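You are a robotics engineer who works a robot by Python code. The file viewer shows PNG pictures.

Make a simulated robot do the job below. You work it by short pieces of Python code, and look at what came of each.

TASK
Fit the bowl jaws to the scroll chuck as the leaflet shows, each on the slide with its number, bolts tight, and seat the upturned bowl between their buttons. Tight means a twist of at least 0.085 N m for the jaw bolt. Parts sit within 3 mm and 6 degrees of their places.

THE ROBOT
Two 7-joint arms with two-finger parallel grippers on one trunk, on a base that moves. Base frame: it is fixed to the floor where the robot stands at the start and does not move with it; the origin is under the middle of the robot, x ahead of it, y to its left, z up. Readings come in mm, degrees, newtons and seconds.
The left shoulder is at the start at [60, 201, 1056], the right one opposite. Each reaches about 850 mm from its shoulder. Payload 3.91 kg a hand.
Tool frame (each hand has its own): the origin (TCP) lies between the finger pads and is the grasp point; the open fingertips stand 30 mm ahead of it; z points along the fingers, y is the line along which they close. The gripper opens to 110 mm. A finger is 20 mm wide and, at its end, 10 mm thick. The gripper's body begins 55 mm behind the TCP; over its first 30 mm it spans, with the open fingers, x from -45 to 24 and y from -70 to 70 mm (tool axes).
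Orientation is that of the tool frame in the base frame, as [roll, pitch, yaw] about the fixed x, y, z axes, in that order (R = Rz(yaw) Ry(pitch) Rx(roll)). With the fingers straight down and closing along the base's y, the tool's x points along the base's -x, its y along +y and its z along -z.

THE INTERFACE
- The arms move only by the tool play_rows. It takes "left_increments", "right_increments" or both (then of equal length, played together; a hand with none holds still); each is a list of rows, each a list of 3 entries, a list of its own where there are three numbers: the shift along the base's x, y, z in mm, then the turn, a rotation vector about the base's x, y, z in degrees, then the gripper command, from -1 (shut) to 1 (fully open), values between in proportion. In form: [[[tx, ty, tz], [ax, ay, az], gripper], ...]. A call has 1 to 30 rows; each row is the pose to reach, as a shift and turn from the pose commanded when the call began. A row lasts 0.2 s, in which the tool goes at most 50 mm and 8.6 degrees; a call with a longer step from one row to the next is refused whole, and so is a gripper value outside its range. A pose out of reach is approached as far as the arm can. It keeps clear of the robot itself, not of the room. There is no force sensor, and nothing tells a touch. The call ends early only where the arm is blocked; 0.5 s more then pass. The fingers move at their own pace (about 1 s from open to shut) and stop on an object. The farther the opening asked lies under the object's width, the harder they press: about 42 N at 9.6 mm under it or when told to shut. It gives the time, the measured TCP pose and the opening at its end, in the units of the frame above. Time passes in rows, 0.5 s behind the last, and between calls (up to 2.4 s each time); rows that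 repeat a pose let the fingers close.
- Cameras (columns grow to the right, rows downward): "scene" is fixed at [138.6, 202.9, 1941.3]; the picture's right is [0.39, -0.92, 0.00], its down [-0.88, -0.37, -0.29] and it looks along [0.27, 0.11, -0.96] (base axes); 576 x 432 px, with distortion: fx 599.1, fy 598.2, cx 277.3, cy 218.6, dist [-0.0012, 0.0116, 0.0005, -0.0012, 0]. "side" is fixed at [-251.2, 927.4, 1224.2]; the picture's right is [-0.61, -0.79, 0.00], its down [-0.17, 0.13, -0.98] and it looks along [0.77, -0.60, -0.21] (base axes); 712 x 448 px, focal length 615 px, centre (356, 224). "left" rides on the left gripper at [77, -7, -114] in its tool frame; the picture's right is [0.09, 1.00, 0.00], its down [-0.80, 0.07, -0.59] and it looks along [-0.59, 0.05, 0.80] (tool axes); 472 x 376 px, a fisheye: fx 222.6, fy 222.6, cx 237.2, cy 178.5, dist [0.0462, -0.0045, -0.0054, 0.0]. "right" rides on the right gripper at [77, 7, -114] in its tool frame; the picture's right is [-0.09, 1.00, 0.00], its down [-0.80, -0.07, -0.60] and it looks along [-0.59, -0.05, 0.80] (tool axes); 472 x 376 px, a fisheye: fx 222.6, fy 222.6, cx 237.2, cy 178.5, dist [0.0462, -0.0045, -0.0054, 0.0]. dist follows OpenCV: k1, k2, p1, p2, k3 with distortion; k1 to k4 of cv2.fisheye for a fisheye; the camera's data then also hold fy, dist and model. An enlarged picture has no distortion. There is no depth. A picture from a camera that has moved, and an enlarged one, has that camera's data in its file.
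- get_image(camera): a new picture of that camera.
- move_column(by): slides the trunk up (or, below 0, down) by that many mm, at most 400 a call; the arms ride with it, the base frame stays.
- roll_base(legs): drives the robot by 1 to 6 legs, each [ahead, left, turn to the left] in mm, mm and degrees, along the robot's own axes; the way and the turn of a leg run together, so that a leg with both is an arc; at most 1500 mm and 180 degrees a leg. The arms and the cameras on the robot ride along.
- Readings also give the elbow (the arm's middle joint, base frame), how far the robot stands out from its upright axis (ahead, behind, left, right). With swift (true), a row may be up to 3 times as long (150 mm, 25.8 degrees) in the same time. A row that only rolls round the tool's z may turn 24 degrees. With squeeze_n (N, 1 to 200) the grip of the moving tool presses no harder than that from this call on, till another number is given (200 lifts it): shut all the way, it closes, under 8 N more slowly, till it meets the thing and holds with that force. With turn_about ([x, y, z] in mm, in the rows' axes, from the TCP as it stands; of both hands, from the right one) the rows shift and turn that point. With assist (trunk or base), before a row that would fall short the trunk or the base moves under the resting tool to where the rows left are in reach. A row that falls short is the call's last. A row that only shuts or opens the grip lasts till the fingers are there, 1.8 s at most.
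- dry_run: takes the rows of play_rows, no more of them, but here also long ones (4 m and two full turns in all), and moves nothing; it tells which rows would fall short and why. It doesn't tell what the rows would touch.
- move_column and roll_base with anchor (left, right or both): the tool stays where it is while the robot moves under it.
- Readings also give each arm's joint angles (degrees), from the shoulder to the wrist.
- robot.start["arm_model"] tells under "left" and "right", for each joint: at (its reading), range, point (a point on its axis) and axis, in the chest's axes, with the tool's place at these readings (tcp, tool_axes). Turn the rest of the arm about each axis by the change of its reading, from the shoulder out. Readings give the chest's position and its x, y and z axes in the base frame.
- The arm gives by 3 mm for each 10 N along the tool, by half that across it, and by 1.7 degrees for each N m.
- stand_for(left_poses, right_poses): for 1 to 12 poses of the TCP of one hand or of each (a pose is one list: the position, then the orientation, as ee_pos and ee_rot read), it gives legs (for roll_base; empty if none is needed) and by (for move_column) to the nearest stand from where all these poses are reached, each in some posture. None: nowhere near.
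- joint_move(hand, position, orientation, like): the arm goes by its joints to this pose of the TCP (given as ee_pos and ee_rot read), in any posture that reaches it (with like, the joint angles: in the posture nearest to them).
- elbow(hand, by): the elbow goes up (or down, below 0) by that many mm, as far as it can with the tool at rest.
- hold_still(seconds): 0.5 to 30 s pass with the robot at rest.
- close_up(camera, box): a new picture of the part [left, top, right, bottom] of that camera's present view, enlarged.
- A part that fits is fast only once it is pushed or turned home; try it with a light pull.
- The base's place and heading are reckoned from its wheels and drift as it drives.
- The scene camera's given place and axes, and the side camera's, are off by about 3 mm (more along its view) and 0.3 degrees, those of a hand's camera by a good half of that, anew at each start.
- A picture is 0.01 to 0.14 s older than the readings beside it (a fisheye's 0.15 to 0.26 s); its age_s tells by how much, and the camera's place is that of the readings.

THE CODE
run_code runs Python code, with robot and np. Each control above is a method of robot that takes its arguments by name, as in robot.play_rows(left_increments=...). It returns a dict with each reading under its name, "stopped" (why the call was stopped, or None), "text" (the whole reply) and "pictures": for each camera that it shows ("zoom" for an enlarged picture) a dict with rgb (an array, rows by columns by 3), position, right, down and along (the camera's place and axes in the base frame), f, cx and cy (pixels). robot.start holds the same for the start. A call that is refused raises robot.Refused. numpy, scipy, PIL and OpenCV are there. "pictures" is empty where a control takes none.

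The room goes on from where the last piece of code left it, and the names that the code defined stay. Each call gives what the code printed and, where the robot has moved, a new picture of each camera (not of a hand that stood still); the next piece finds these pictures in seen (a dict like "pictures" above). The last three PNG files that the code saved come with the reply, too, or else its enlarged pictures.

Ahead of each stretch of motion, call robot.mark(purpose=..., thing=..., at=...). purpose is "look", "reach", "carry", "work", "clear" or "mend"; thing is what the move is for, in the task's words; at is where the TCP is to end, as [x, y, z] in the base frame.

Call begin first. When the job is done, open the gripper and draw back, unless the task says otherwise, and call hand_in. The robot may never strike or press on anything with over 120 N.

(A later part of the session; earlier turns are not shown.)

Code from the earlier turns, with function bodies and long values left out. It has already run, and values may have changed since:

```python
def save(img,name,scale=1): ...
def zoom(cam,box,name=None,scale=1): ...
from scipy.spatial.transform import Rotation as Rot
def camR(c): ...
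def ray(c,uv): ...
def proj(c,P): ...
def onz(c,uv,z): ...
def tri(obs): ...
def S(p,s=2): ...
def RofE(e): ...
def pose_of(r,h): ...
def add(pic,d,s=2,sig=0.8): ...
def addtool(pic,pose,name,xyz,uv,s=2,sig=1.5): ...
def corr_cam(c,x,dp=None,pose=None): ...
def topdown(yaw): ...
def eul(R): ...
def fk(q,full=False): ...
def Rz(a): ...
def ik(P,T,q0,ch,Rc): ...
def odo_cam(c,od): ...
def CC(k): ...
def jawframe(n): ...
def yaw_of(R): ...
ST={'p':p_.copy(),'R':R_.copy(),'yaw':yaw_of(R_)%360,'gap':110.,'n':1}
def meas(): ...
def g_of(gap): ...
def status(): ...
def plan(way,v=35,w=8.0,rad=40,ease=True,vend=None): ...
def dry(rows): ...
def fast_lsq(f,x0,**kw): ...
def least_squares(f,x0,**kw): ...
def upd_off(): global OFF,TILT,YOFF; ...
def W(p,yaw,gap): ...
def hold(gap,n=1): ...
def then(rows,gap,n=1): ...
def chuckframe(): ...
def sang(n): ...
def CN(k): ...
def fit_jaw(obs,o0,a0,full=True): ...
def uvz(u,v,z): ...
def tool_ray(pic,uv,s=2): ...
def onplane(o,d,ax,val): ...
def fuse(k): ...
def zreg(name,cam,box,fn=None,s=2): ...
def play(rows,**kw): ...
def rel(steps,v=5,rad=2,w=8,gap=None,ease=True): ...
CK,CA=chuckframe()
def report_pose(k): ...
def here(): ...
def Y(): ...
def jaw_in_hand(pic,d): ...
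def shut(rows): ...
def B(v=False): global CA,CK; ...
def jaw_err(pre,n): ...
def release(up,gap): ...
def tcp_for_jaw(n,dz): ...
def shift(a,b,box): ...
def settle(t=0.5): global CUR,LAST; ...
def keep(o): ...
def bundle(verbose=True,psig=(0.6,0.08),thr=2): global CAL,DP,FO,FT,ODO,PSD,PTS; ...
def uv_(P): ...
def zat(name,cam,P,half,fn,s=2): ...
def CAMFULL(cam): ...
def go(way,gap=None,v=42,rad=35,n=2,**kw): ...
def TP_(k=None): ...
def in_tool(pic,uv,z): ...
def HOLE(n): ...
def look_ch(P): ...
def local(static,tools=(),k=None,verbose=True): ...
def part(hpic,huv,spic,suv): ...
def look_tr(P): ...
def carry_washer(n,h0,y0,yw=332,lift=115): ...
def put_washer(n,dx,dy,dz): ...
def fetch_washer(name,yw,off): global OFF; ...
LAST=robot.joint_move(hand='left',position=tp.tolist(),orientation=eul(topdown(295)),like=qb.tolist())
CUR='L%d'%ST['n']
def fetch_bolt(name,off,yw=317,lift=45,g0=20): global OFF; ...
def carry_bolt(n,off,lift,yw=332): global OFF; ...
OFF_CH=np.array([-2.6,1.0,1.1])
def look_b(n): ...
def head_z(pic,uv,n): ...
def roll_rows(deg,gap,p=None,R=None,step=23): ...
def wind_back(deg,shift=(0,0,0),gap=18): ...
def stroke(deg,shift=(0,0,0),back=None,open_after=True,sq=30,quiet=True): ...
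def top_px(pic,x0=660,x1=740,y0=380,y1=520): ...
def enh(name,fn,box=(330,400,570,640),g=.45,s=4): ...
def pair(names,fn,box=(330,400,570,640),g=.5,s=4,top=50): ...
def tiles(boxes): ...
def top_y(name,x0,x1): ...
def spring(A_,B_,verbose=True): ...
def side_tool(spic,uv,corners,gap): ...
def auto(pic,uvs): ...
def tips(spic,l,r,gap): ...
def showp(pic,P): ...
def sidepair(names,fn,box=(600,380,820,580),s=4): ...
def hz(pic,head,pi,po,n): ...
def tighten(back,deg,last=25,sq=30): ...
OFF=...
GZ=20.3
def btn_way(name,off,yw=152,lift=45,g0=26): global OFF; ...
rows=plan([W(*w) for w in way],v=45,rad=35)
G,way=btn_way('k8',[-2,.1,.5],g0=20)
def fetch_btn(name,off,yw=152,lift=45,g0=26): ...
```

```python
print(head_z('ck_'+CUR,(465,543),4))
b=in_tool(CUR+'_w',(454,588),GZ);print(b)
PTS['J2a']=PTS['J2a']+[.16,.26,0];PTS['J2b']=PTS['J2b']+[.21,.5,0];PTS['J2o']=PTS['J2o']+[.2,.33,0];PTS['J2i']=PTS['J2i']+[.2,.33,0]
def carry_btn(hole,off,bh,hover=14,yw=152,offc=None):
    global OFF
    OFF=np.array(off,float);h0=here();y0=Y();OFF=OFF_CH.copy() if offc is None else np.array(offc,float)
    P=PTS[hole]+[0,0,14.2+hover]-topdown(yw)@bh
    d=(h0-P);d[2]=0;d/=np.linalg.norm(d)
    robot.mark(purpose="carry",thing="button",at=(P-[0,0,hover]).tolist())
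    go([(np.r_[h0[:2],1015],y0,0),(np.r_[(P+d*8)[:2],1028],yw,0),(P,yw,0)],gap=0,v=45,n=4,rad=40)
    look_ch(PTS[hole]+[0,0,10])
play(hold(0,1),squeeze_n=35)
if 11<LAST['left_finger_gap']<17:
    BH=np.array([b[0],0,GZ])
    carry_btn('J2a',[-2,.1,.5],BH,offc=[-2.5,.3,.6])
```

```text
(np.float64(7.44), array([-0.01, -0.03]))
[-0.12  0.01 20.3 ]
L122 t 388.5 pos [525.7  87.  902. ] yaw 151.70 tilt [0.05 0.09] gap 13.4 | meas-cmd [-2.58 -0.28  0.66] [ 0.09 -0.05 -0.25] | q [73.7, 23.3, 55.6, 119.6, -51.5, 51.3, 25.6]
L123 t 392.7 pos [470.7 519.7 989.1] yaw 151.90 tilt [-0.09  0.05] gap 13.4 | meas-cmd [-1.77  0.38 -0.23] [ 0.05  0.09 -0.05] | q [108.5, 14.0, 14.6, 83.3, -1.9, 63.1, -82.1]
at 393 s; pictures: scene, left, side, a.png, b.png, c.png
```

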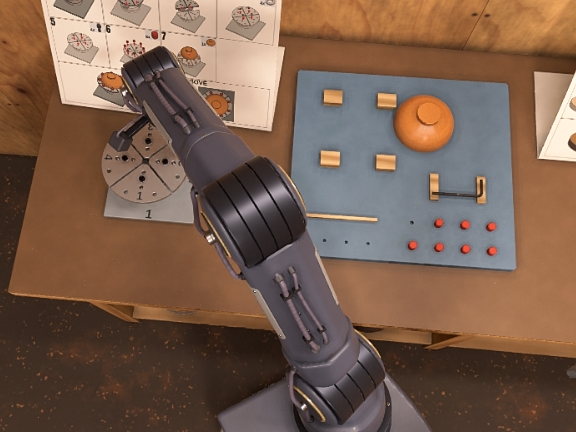

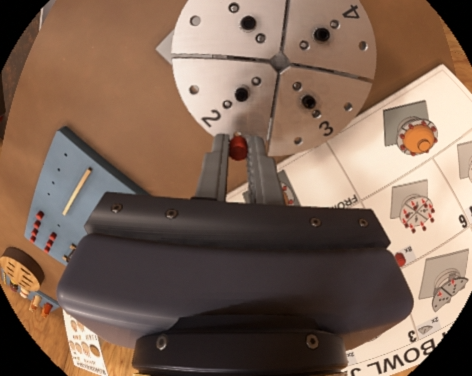

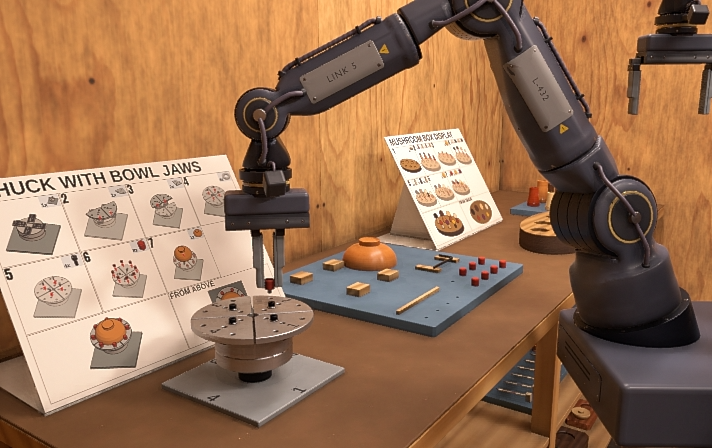

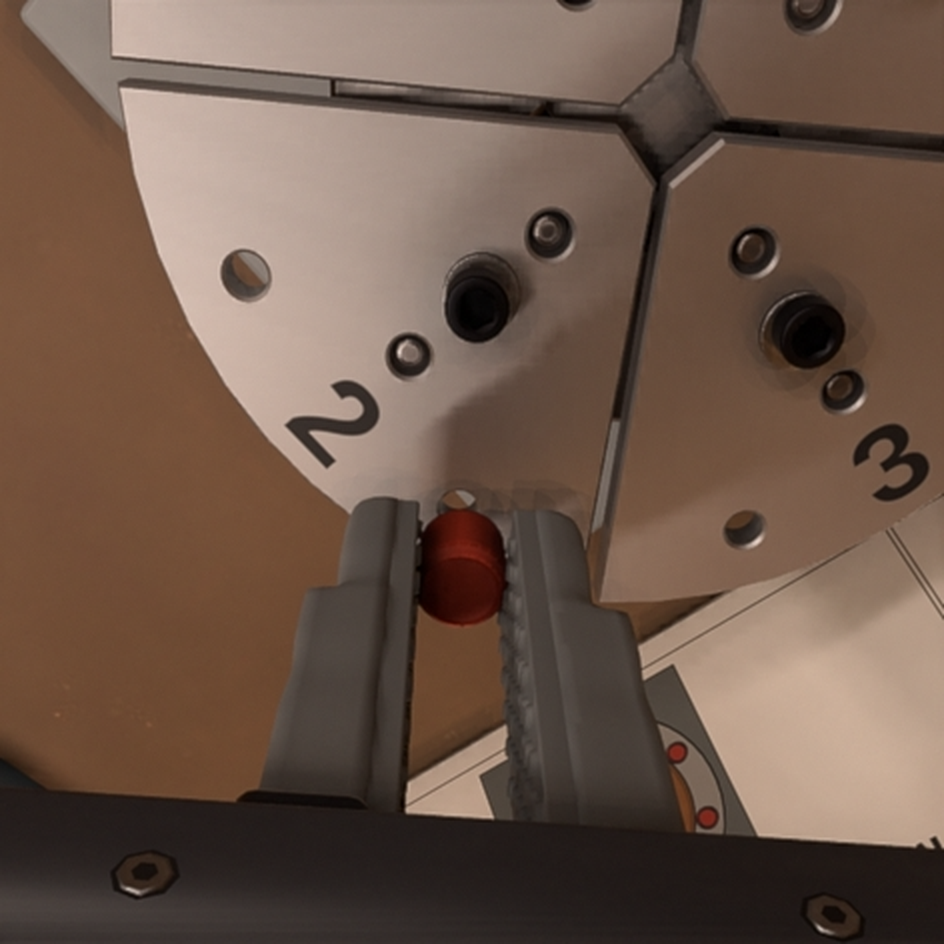

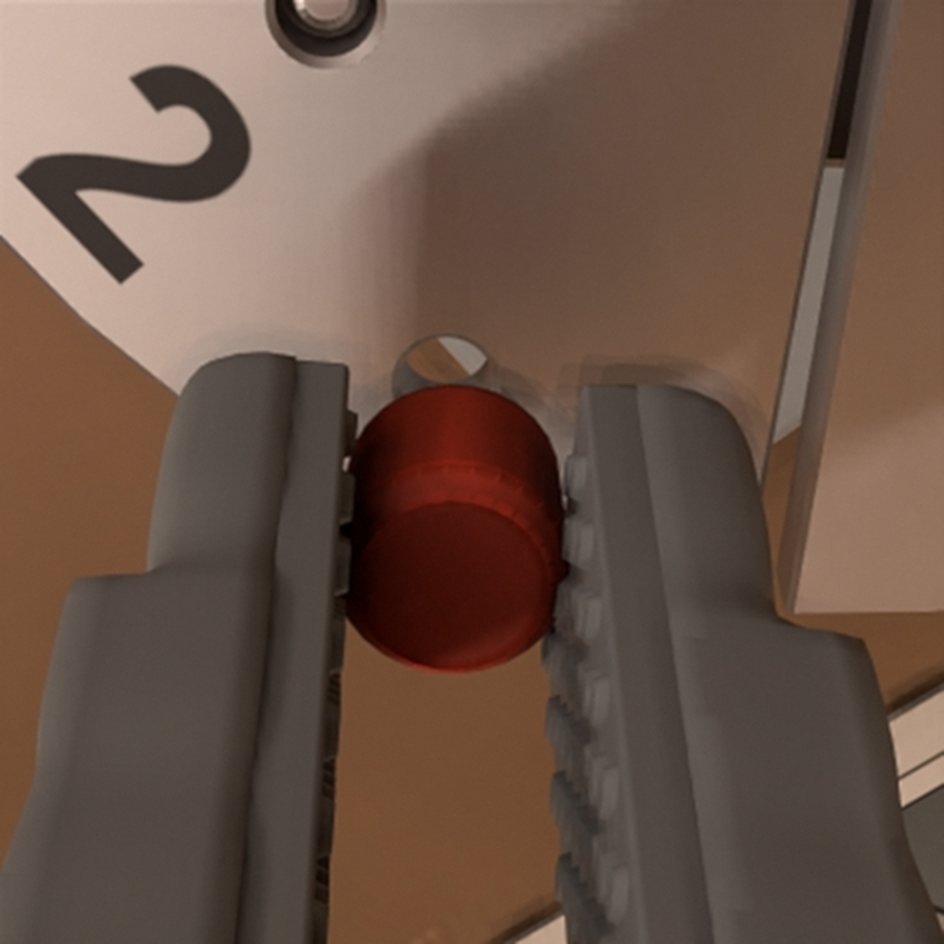

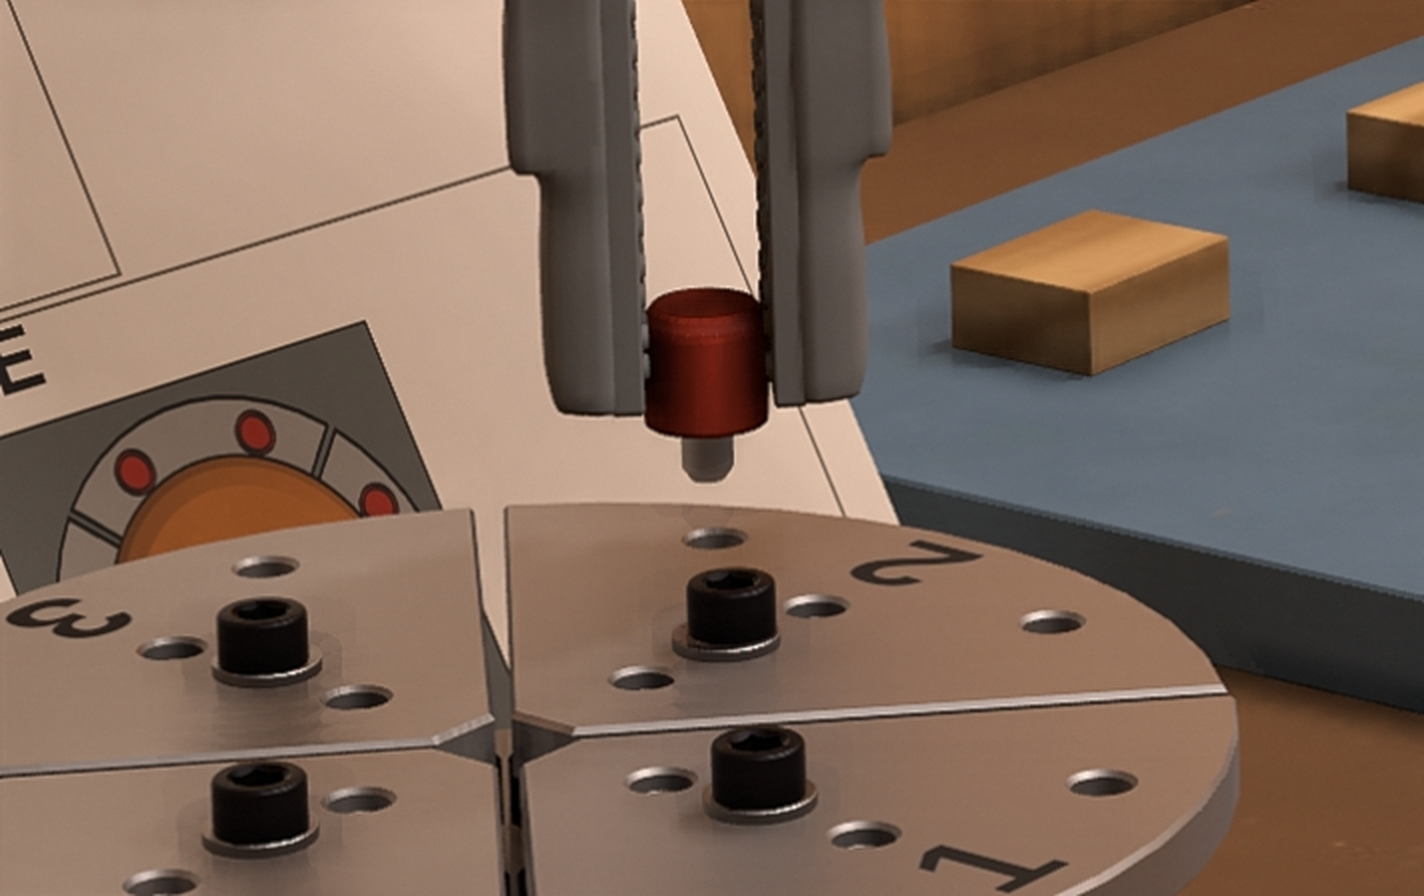

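```python
def tips2(spic,l,r,gap):
    h=gap/2+.9;return [(spic,(9.72,h,29.97),l),(spic,(9.72,-h,29.97),r)]
k=CUR
st=[auto(k+'_j',[(246,275),(409,356),(550,233),(754,252),(843,391),(745,529)])];print(st)
local(st,tips2('sd_'+k,(645,415),(776,407),13.4))
Hd=part(k+'_w',(452,584),'sd_'+k,(705,303));print('top-hole',Hd-PTS['J2a'])
p,R=TP_();T=Hd+R@[0,0,21.2];print('tip if straight',T-PTS['J2a'],showp('sd_'+k,T),'hole px',showp('sd_'+k,PTS['J2a']),showp(k+'_w',PTS['J2a']))
```

```text
[('L123_j', {'J2b': (246, 275), 'J2o': (409, 356), 'J2i': (550, 233), 'J3i': (754, 252), 'J3o': (843, 391), 'J3b': (745, 529)})]
pose fit max px 0.7369780552159 [ 0.24  0.19  0.25  0.07 -0.02  0.08]
L123 true [470.71 519.76 989.81] true-cmd [-1.76  0.43  0.47] true-ee [0.01 0.06 0.71]
part [470.4  519.71 969.68] miss [0.03, 0.03] in tool [ 0.25 -0.18 20.13]
top-hole [ 0.32  0.14 28.25]
tip if straight [0.33 0.13 7.05] [710.72 479.03] hole px [715.14 537.65] [446.12 381.26]
at 393 s; pictures: none, as the robot has not moved
```

```python
def push_btn(hole,dx,dy,drop,pre=5.5):
    robot.mark(purpose="work",thing="button",at=(ST['p']+OFF_CH+[dx,dy,-drop]).tolist())
    rows=rel([((dx,dy,-2),0),((dx,dy,-drop-pre),0)],v=4,rad=1,gap=0)
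    play(then(rows,0,2))
    zreg(CUR+'_w','left',[200,105,280,185],'a.png');zat('sd_'+CUR,'side',PTS[hole]+[0,0,10],59,'b.png')
push_btn('J2a',-.45,-.35,14.05)
```

```text
L124 t 394.8 pos [470.2 518.1 975.4] yaw 151.90 tilt [0.05 0.09] gap 13.4 | meas-cmd [-1.82 -0.87  5.62] [ 0.09 -0.05 -0.05] | q [108.0, 15.2, 14.3, 84.4, -2.3, 60.7, -81.9]
at 395 s; pictures: scene, left, side, a.png, b.png
```

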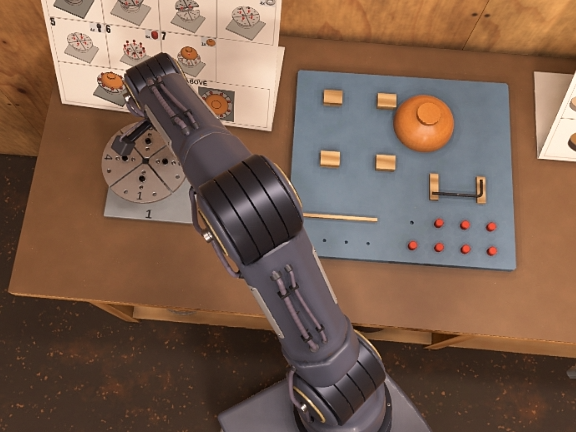

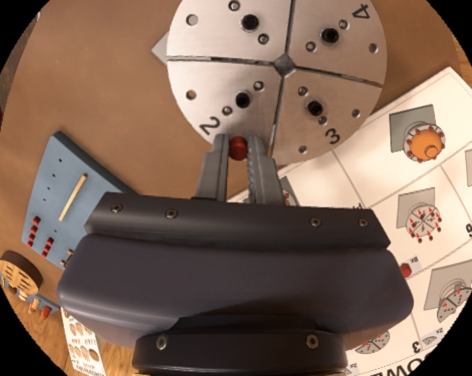

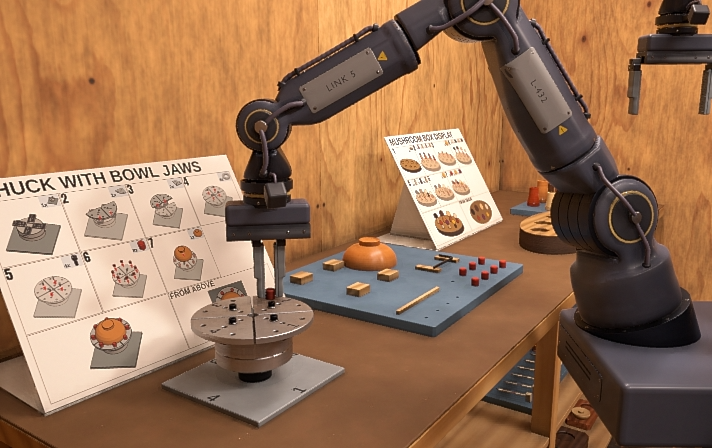

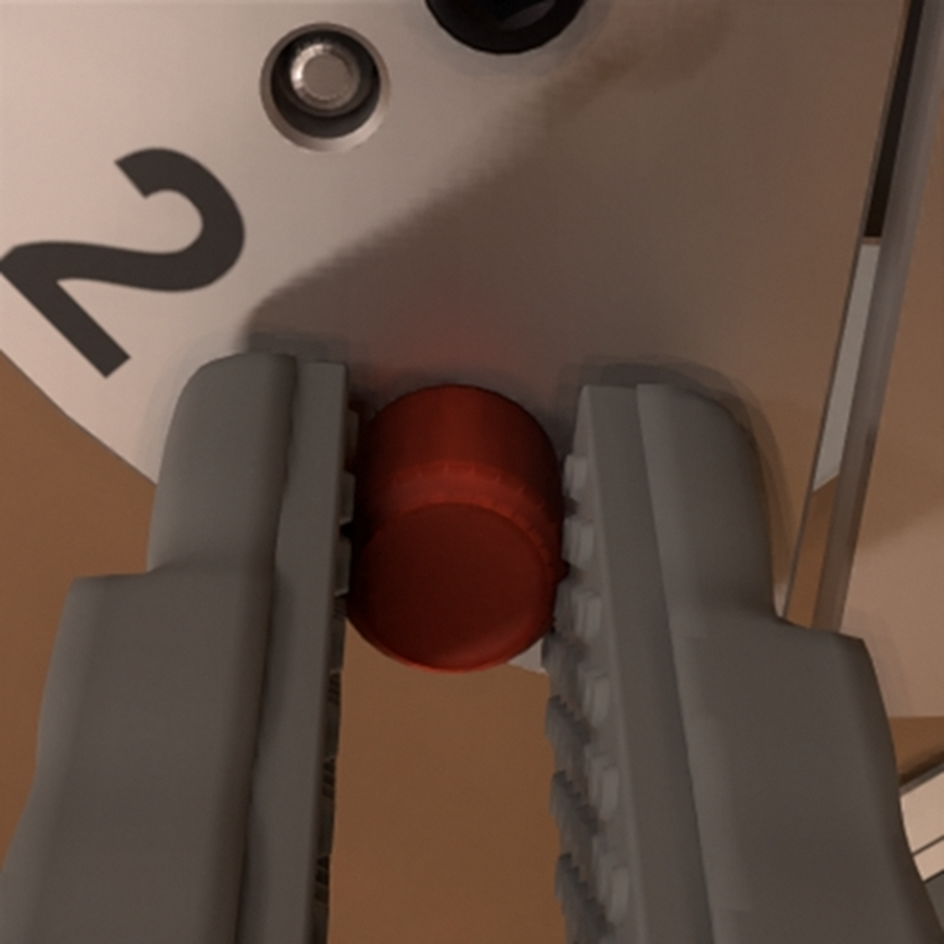

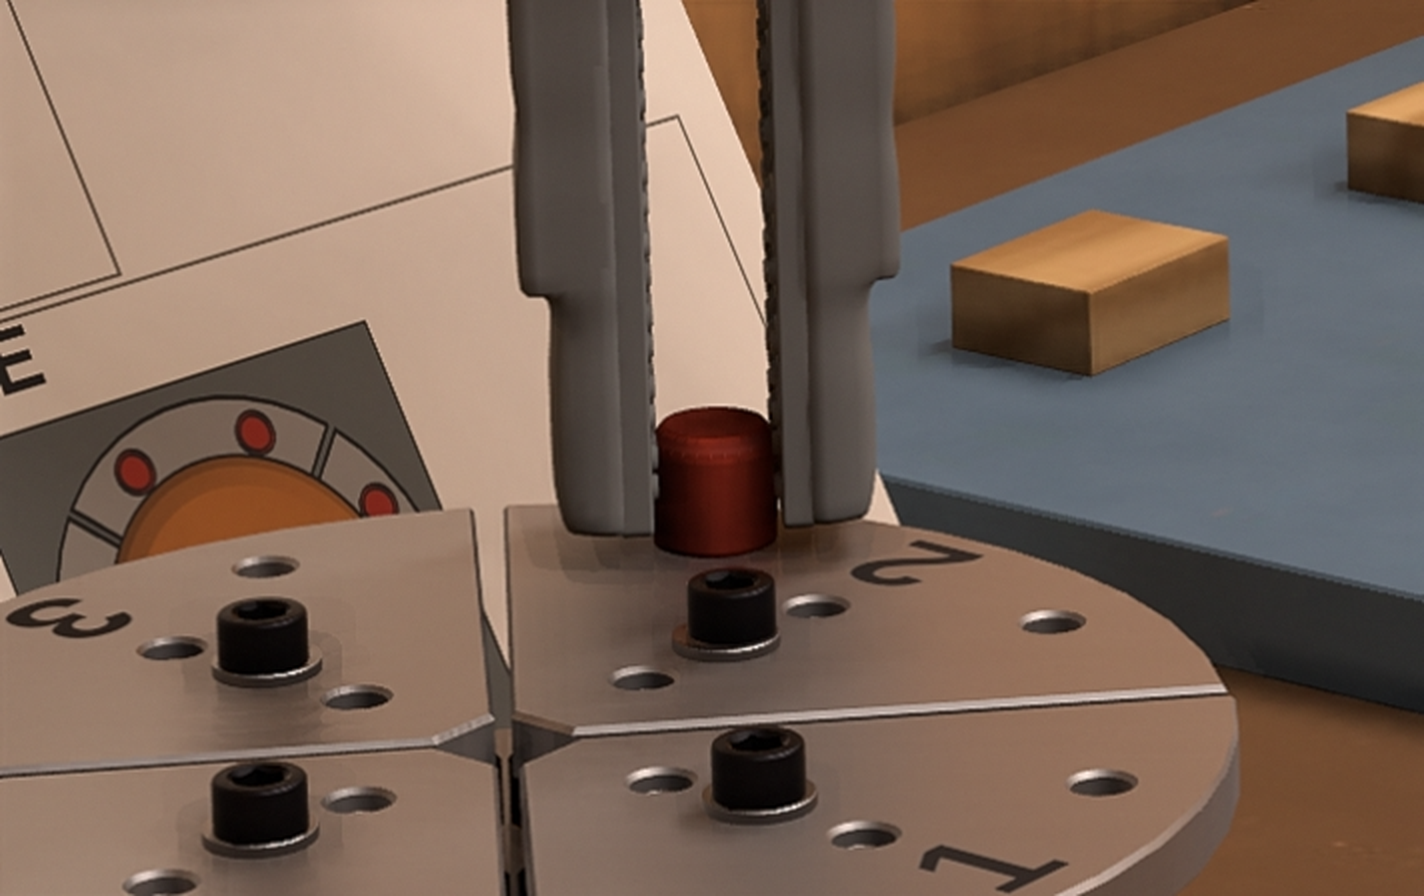

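```python
def top_h(pic,uv,hole):
    o,d=ray(CC(pic),S(uv));H=PTS[hole];t=((H-o)[:2]@d[:2])/(d[:2]@d[:2]);P=o+t*d;return round(P[2]-H[2],2),np.round((P-H)[:2],2)
print(top_h('sd_'+CUR,(714,422),'J2a'));prev=CUR
play(then(rel([((0,0,6.5),0)],v=3.5,gap=0,ease=False),0,2))
zat('sd_'+CUR,'side',PTS['J2a']+[0,0,10],59,'b.png')
sidepair(['sd_'+prev,'sd_'+CUR],'c.png',box=(560,380,880,600),s=4)
```

```text
(np.float64(13.98), array([-0.16, -0.27]))
L125 t 395.7 pos [470.3 518.2 975.4] yaw 151.90 tilt [-0.14 -0.26] gap 13.4 | meas-cmd [-1.72 -0.77 -0.88] [-0.26  0.14 -0.05] | q [108.1, 15.1, 14.2, 84.4, -2.2, 61.0, -82.0]
at 396 s; pictures: scene, side, b.png, c.png
```

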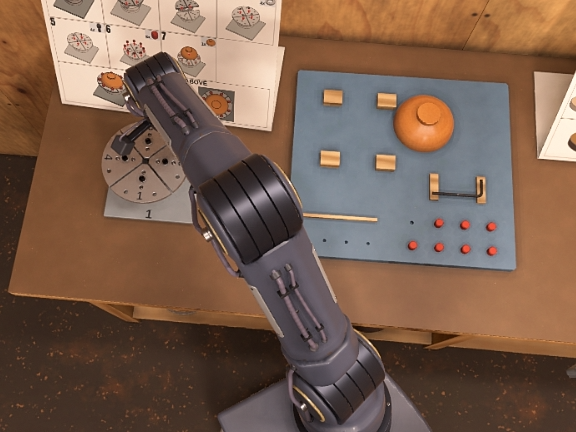

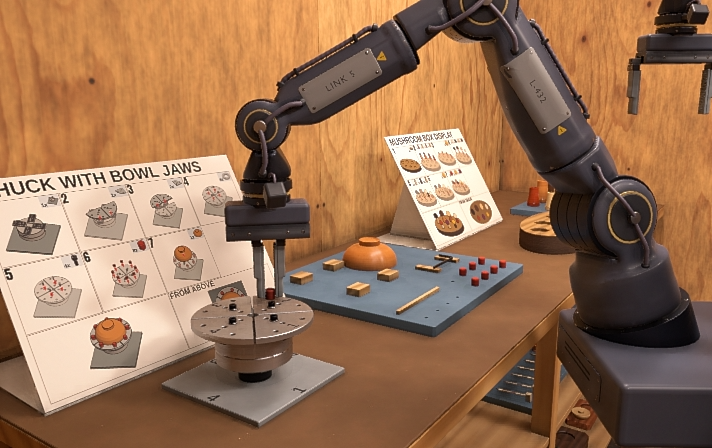

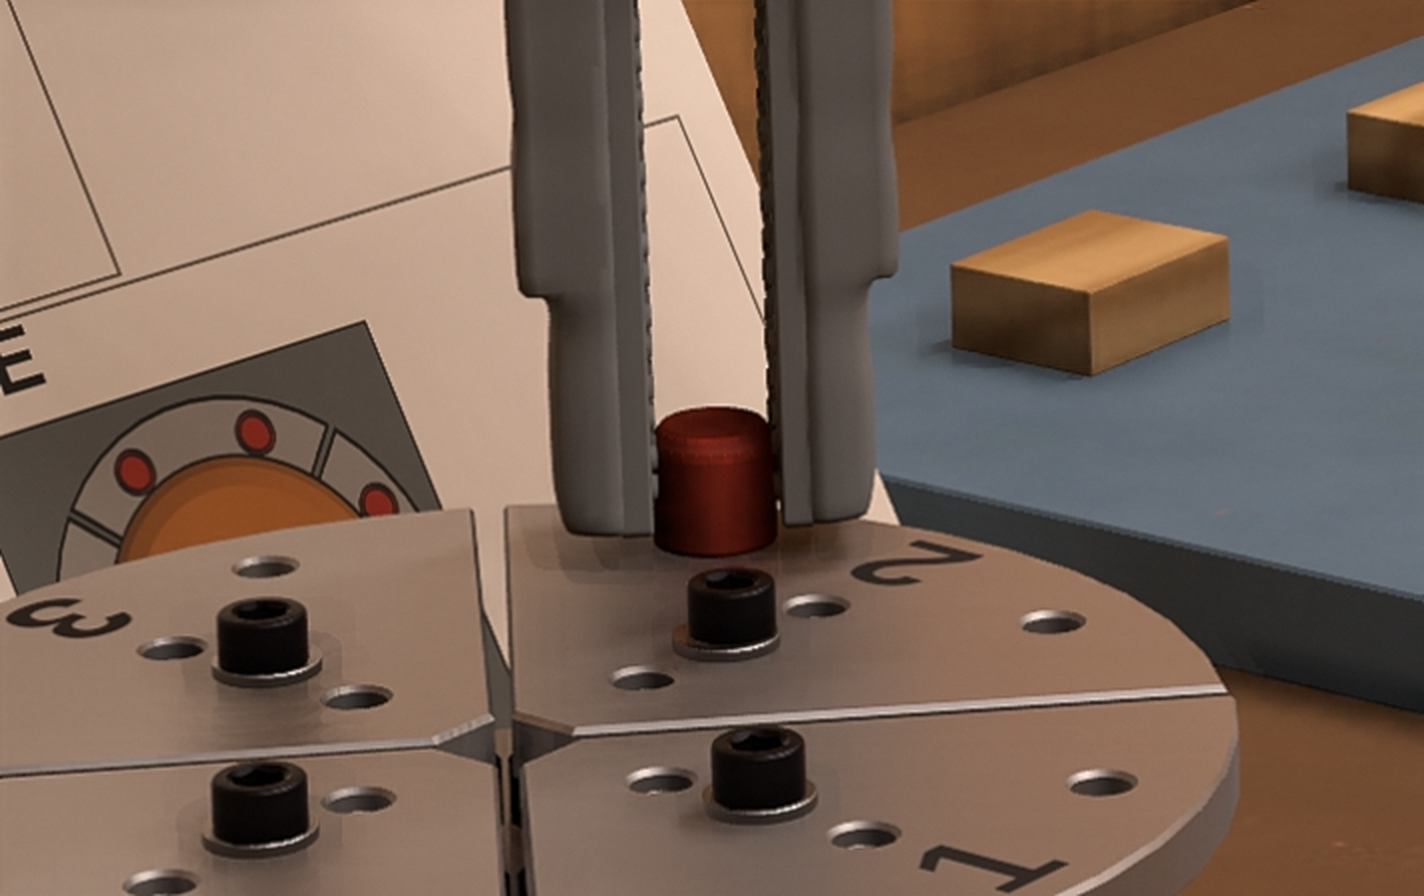

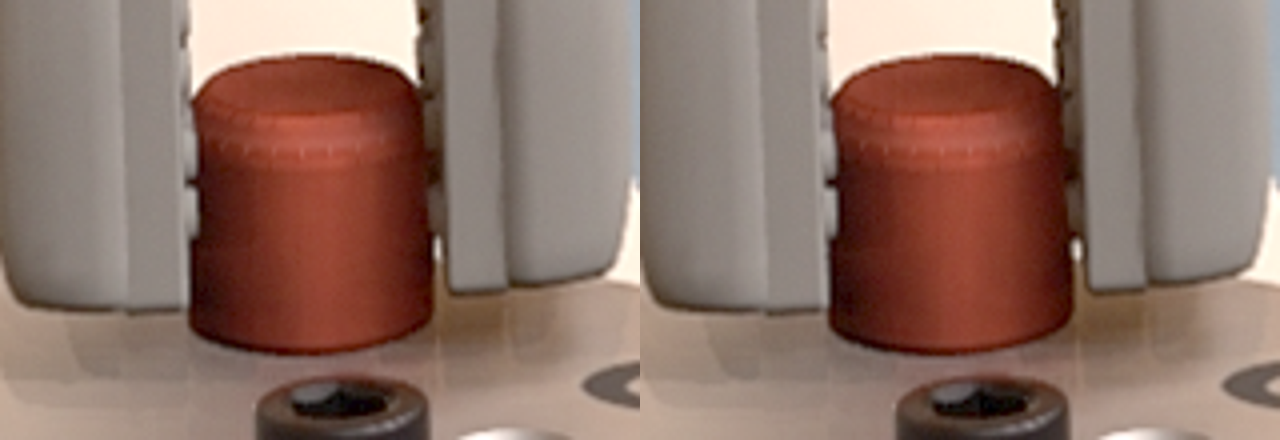

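```python
def next_btn(name,off=[-2,.1,.5],yw=152):
    G,way=btn_way(name,off,yw,50,26)
    rows=plan([W(*w) for w in way],v=45,rad=35)
    inc=[[(p-ST['p']).tolist(),np.degrees(Rot.from_matrix(R@ST['R'].T).as_rotvec()).tolist(),g_of(g)] for p,R,g in rows]
    t=robot.dry_run(left_increments=inc)['text'];print(t)
    if 'every row' not in t: return False
    robot.mark(purpose="clear",thing="button",at=(ST['p']+OFF_CH).tolist())
    play(hold(26,1),quiet=True)
    fetch_btn(name,off,yw,50,26);return True
next_btn('k5')
```

```text
every row is in reach
L127 t 401.0 pos [483.4  73.2 901.8] yaw 152.00 tilt [0.01 0.22] gap 26.2 | meas-cmd [-1.31  0.44  0.48] [ 0.22 -0.01  0.05] | q [76.9, 22.8, 63.6, 127.3, -55.2, 51.2, 35.9]
at 401 s; pictures: scene, left, side, a.png, b.png
```

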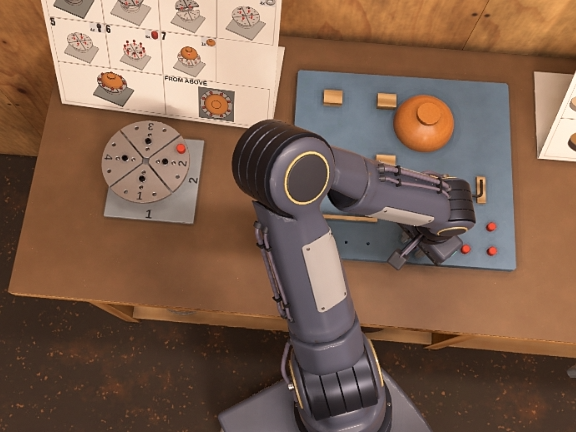

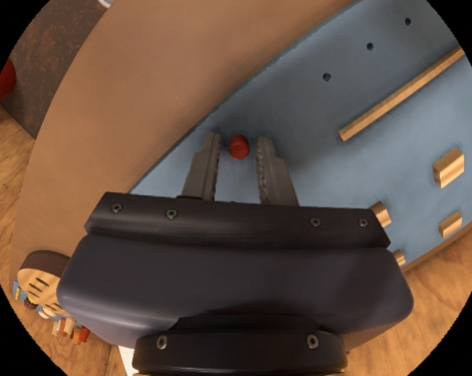

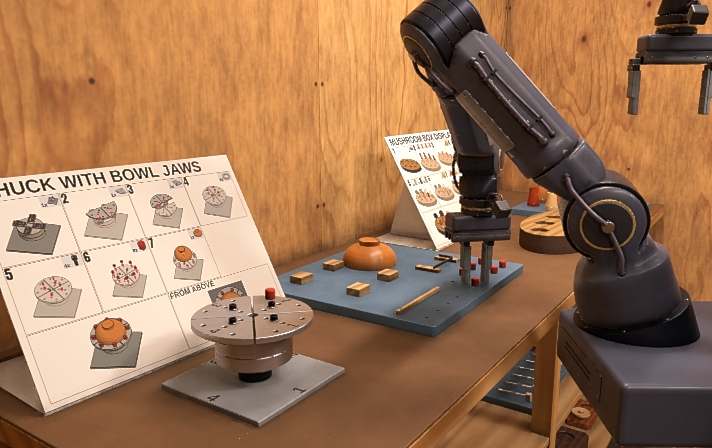

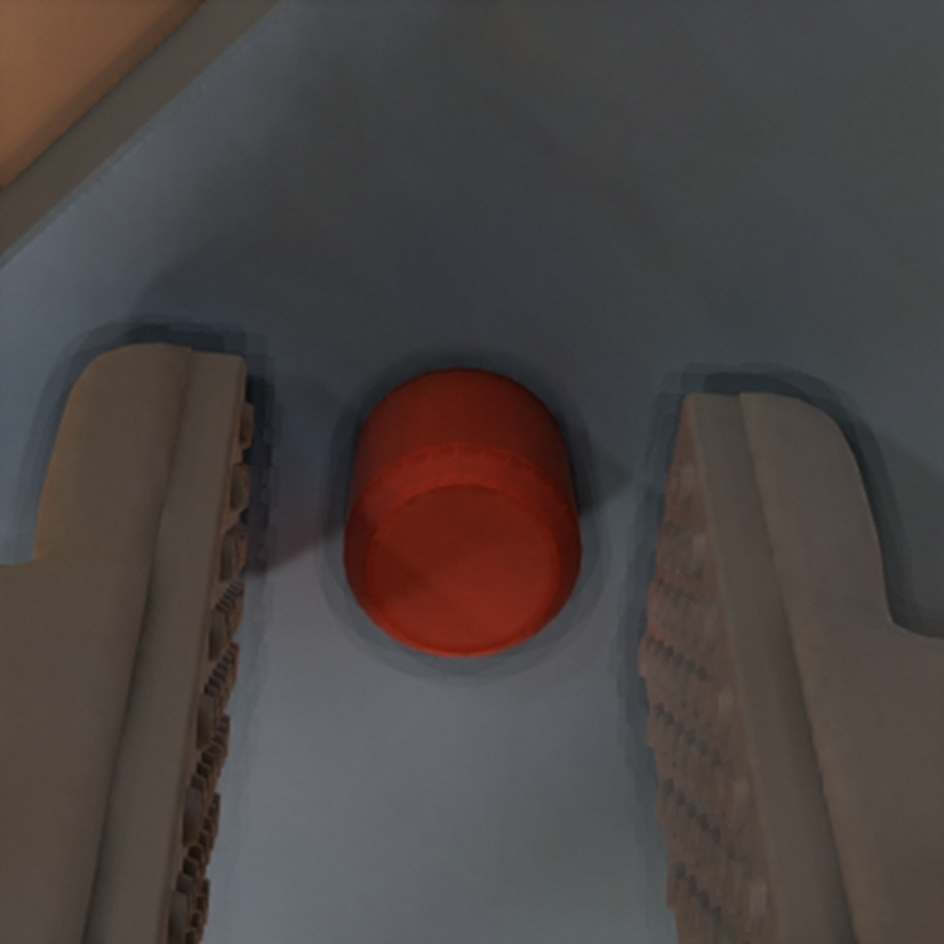

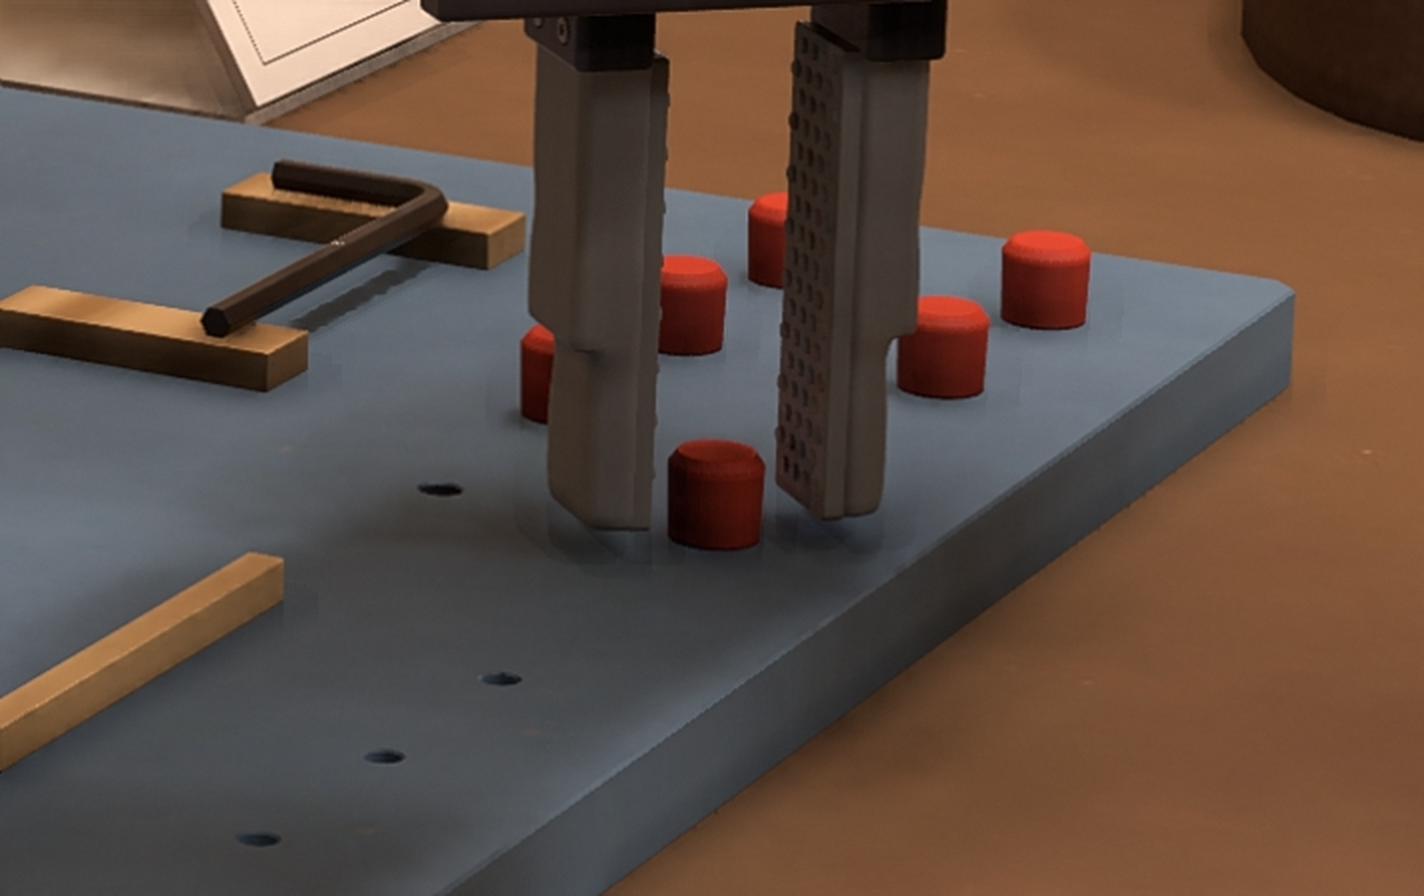

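```python
def grab_carry(uv,hole,off=[-2,.1,.5],offc=[-2,.5,.5]):
    global BH
    b=in_tool(CUR+'_w',uv,GZ);print(b)
    if abs(b[1])>.8 or abs(b[0])>2:
        d=ST['R']@[b[0],b[1],0];play(then(rel([(d,0)],ease=False),0,1),squeeze_n=35);b=b*[0,0,1]
    else: play(hold(0,1),squeeze_n=35)
    if 12<LAST['left_finger_gap']<15:
        BH=np.array([b[0],0,GZ]);carry_btn(hole,off,BH,hover=11,offc=offc)
grab_carry((462,568),'J3b')
```

```text
[ 1.33  0.38 20.3 ]
L128 t 402.1 pos [483.3  73.3 902.1] yaw 152.20 tilt [-0.05 -0.09] gap 13.4 | meas-cmd [-1.41  0.54  0.78] [-0.09  0.05  0.25] | q [77.6, 22.6, 63.9, 127.5, -54.7, 50.7, 35.4]
L129 t 406.9 pos [494.6 565.4 986.4] yaw 152.20 tilt [-0.18  0.09] gap 13.0 | meas-cmd [-2.2   1.82  0.02] [0.09 0.18 0.25] | q [107.0, 22.3, 14.3, 69.9, -4.3, 68.3, -81.3]
at 407 s; pictures: scene, left, side, a.png, b.png, c.png
```

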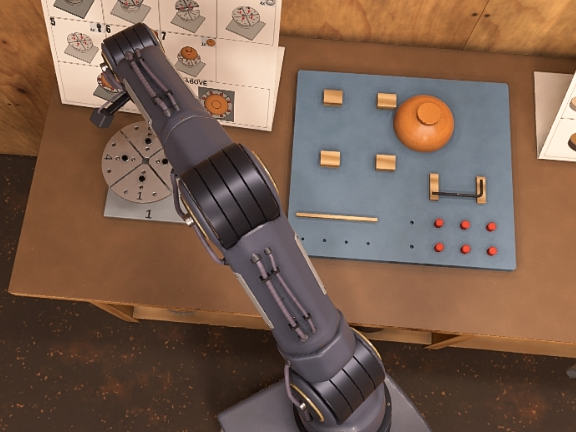

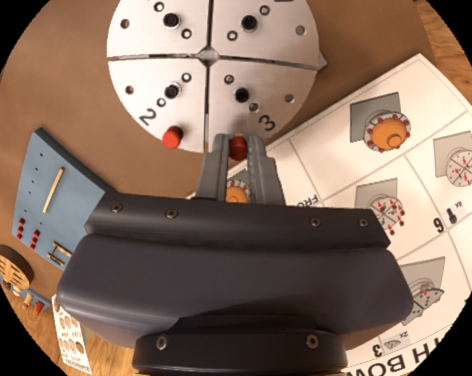

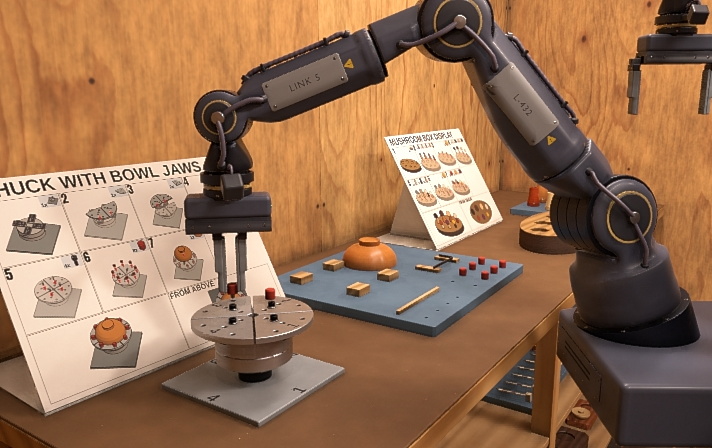

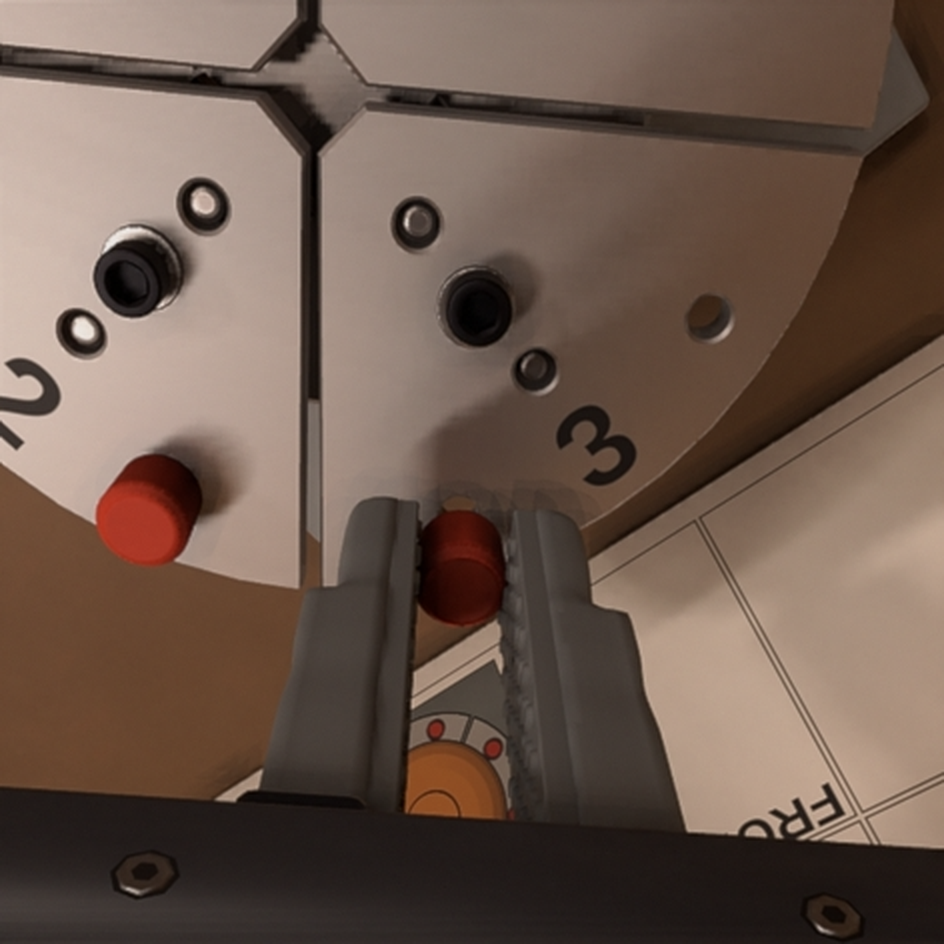

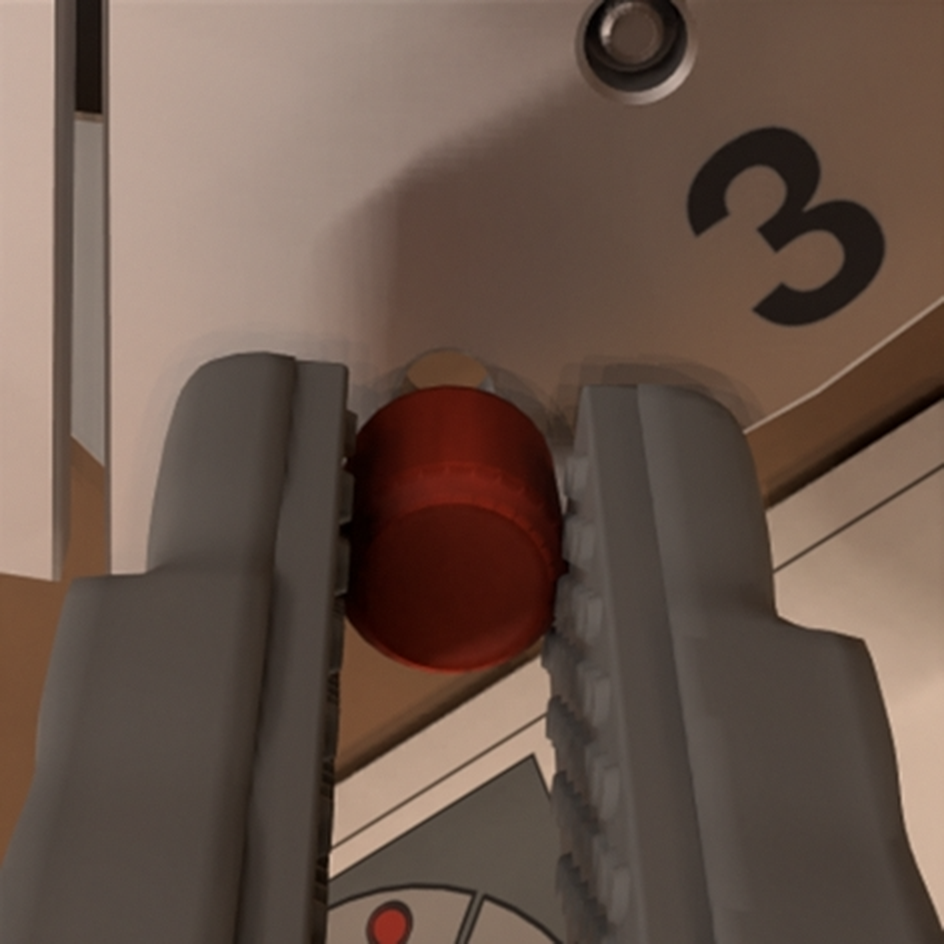

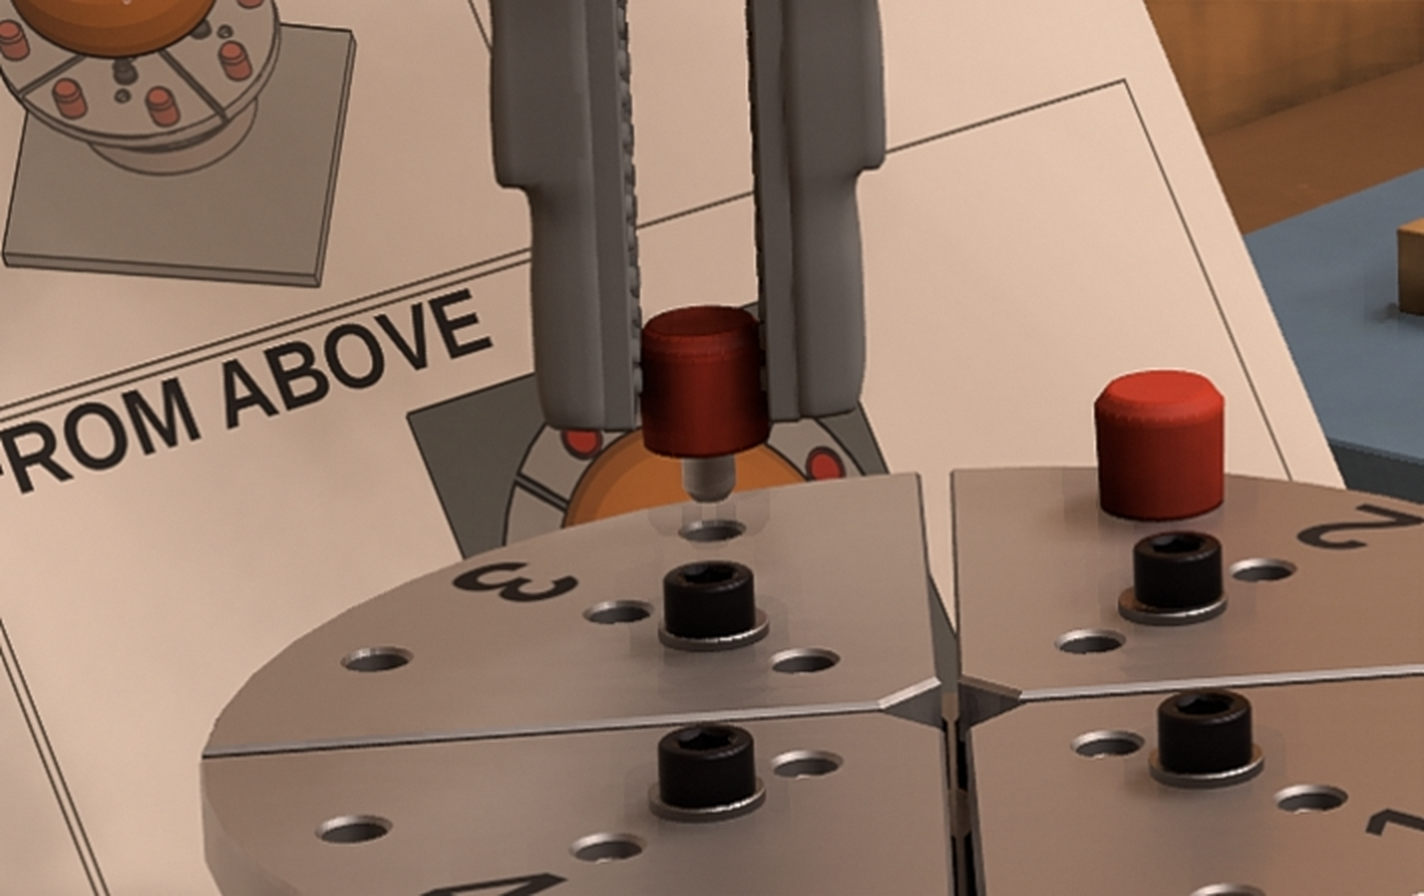

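```python
def meas_btn(hole,jp,l,r,htop,stop,stip,shole):
    k=CUR
    st=[auto(k+'_j',jp)];print(list(st[0][1]))
    local(st,tips2('sd_'+k,l,r,13.3))
    Hd=part(k+'_w',htop,'sd_'+k,stop)
    p,R=TP_();T=Hd+R@[0,0,21.0]
    pt,ph=showp('sd_'+k,T),showp('sd_'+k,PTS[hole])
    c=CC('sd_'+k);sc=2*c['f']/np.linalg.norm(T-c['position']);rt=np.array(c['right']).copy();rt[2]=0;rt/=np.linalg.norm(rt)
    e=T-PTS[hole]+rt*((stip[0]-pt[0])-(shole[0]-ph[0]))/sc
    print('tip px',pt,stip,'hole px',ph,shole,'straight',T-PTS[hole],'-> tip-hole',e,'drop',round(Hd[2]-PTS[hole][2]-14.05,2))
    return -e[0],-e[1],Hd[2]-PTS[hole][2]-14.05
M=meas_btn('J3b',[(203,205),(81,333),(416,224),(535,371),(710,319)],(637,429),(770,421),(452,586),(701,321),(709,496),(712,530))
```

```text
['J2i', 'J2o', 'J3i', 'J3o', 'J3a']
pose fit max px 0.9266417899091834 [ 0.37 -0.12  0.47  0.01  0.01  0.01]
L129 true [494.61 564.75 986.93] true-cmd [-2.19  1.17  0.55] true-ee [ 0.01 -0.65  0.53]
part [494.74 564.51 966.07] miss [0.06, 0.06] in tool [-0.31 -0.15 20.86]
tip px [708.72 496.95] (709, 496) hole px [713.19 530.33] (712, 530) straight [ 1.05 -0.16  3.69] -> tip-hole [ 0.94 -0.29  3.69] drop 10.64
at 407 s; pictures: none, as the robot has not moved
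```

```python
def push_btn(hole,dx,dy,drop,pre=5.5,pull=.8):
    robot.mark(purpose="work",thing="button",at=(ST['p']+OFF_CH+[dx,dy,-drop]).tolist())
    rows=rel([((dx,dy,-1),0),((dx,dy,-drop-pre),0)],v=4,rad=.8,gap=0)
    p,R,g=rows[-1];rows=then(rows,0,1)+[(p+[0,0,(pre+pull)*f],R,0) for f in (.5,1,1)]
    play(rows)
    zat('sd_'+CUR,'side',PTS[hole]+[0,0,10],59,'b.png')
    print('expected top px',showp('sd_'+CUR,PTS[hole]+[0,0,14]))
push_btn('J3b',*M)
```

```text
L130 t 409.1 pos [494.1 565.2 975.9] yaw 152.20 tilt [-0.22  0.  ] gap 13.0 | meas-cmd [-1.76  1.32 -0.63] [0.01 0.22 0.25] | q [106.8, 23.1, 14.0, 70.5, -4.3, 67.0, -81.3]
expected top px [707.69 413.48]
at 409 s; pictures: scene, left, side, b.png
```

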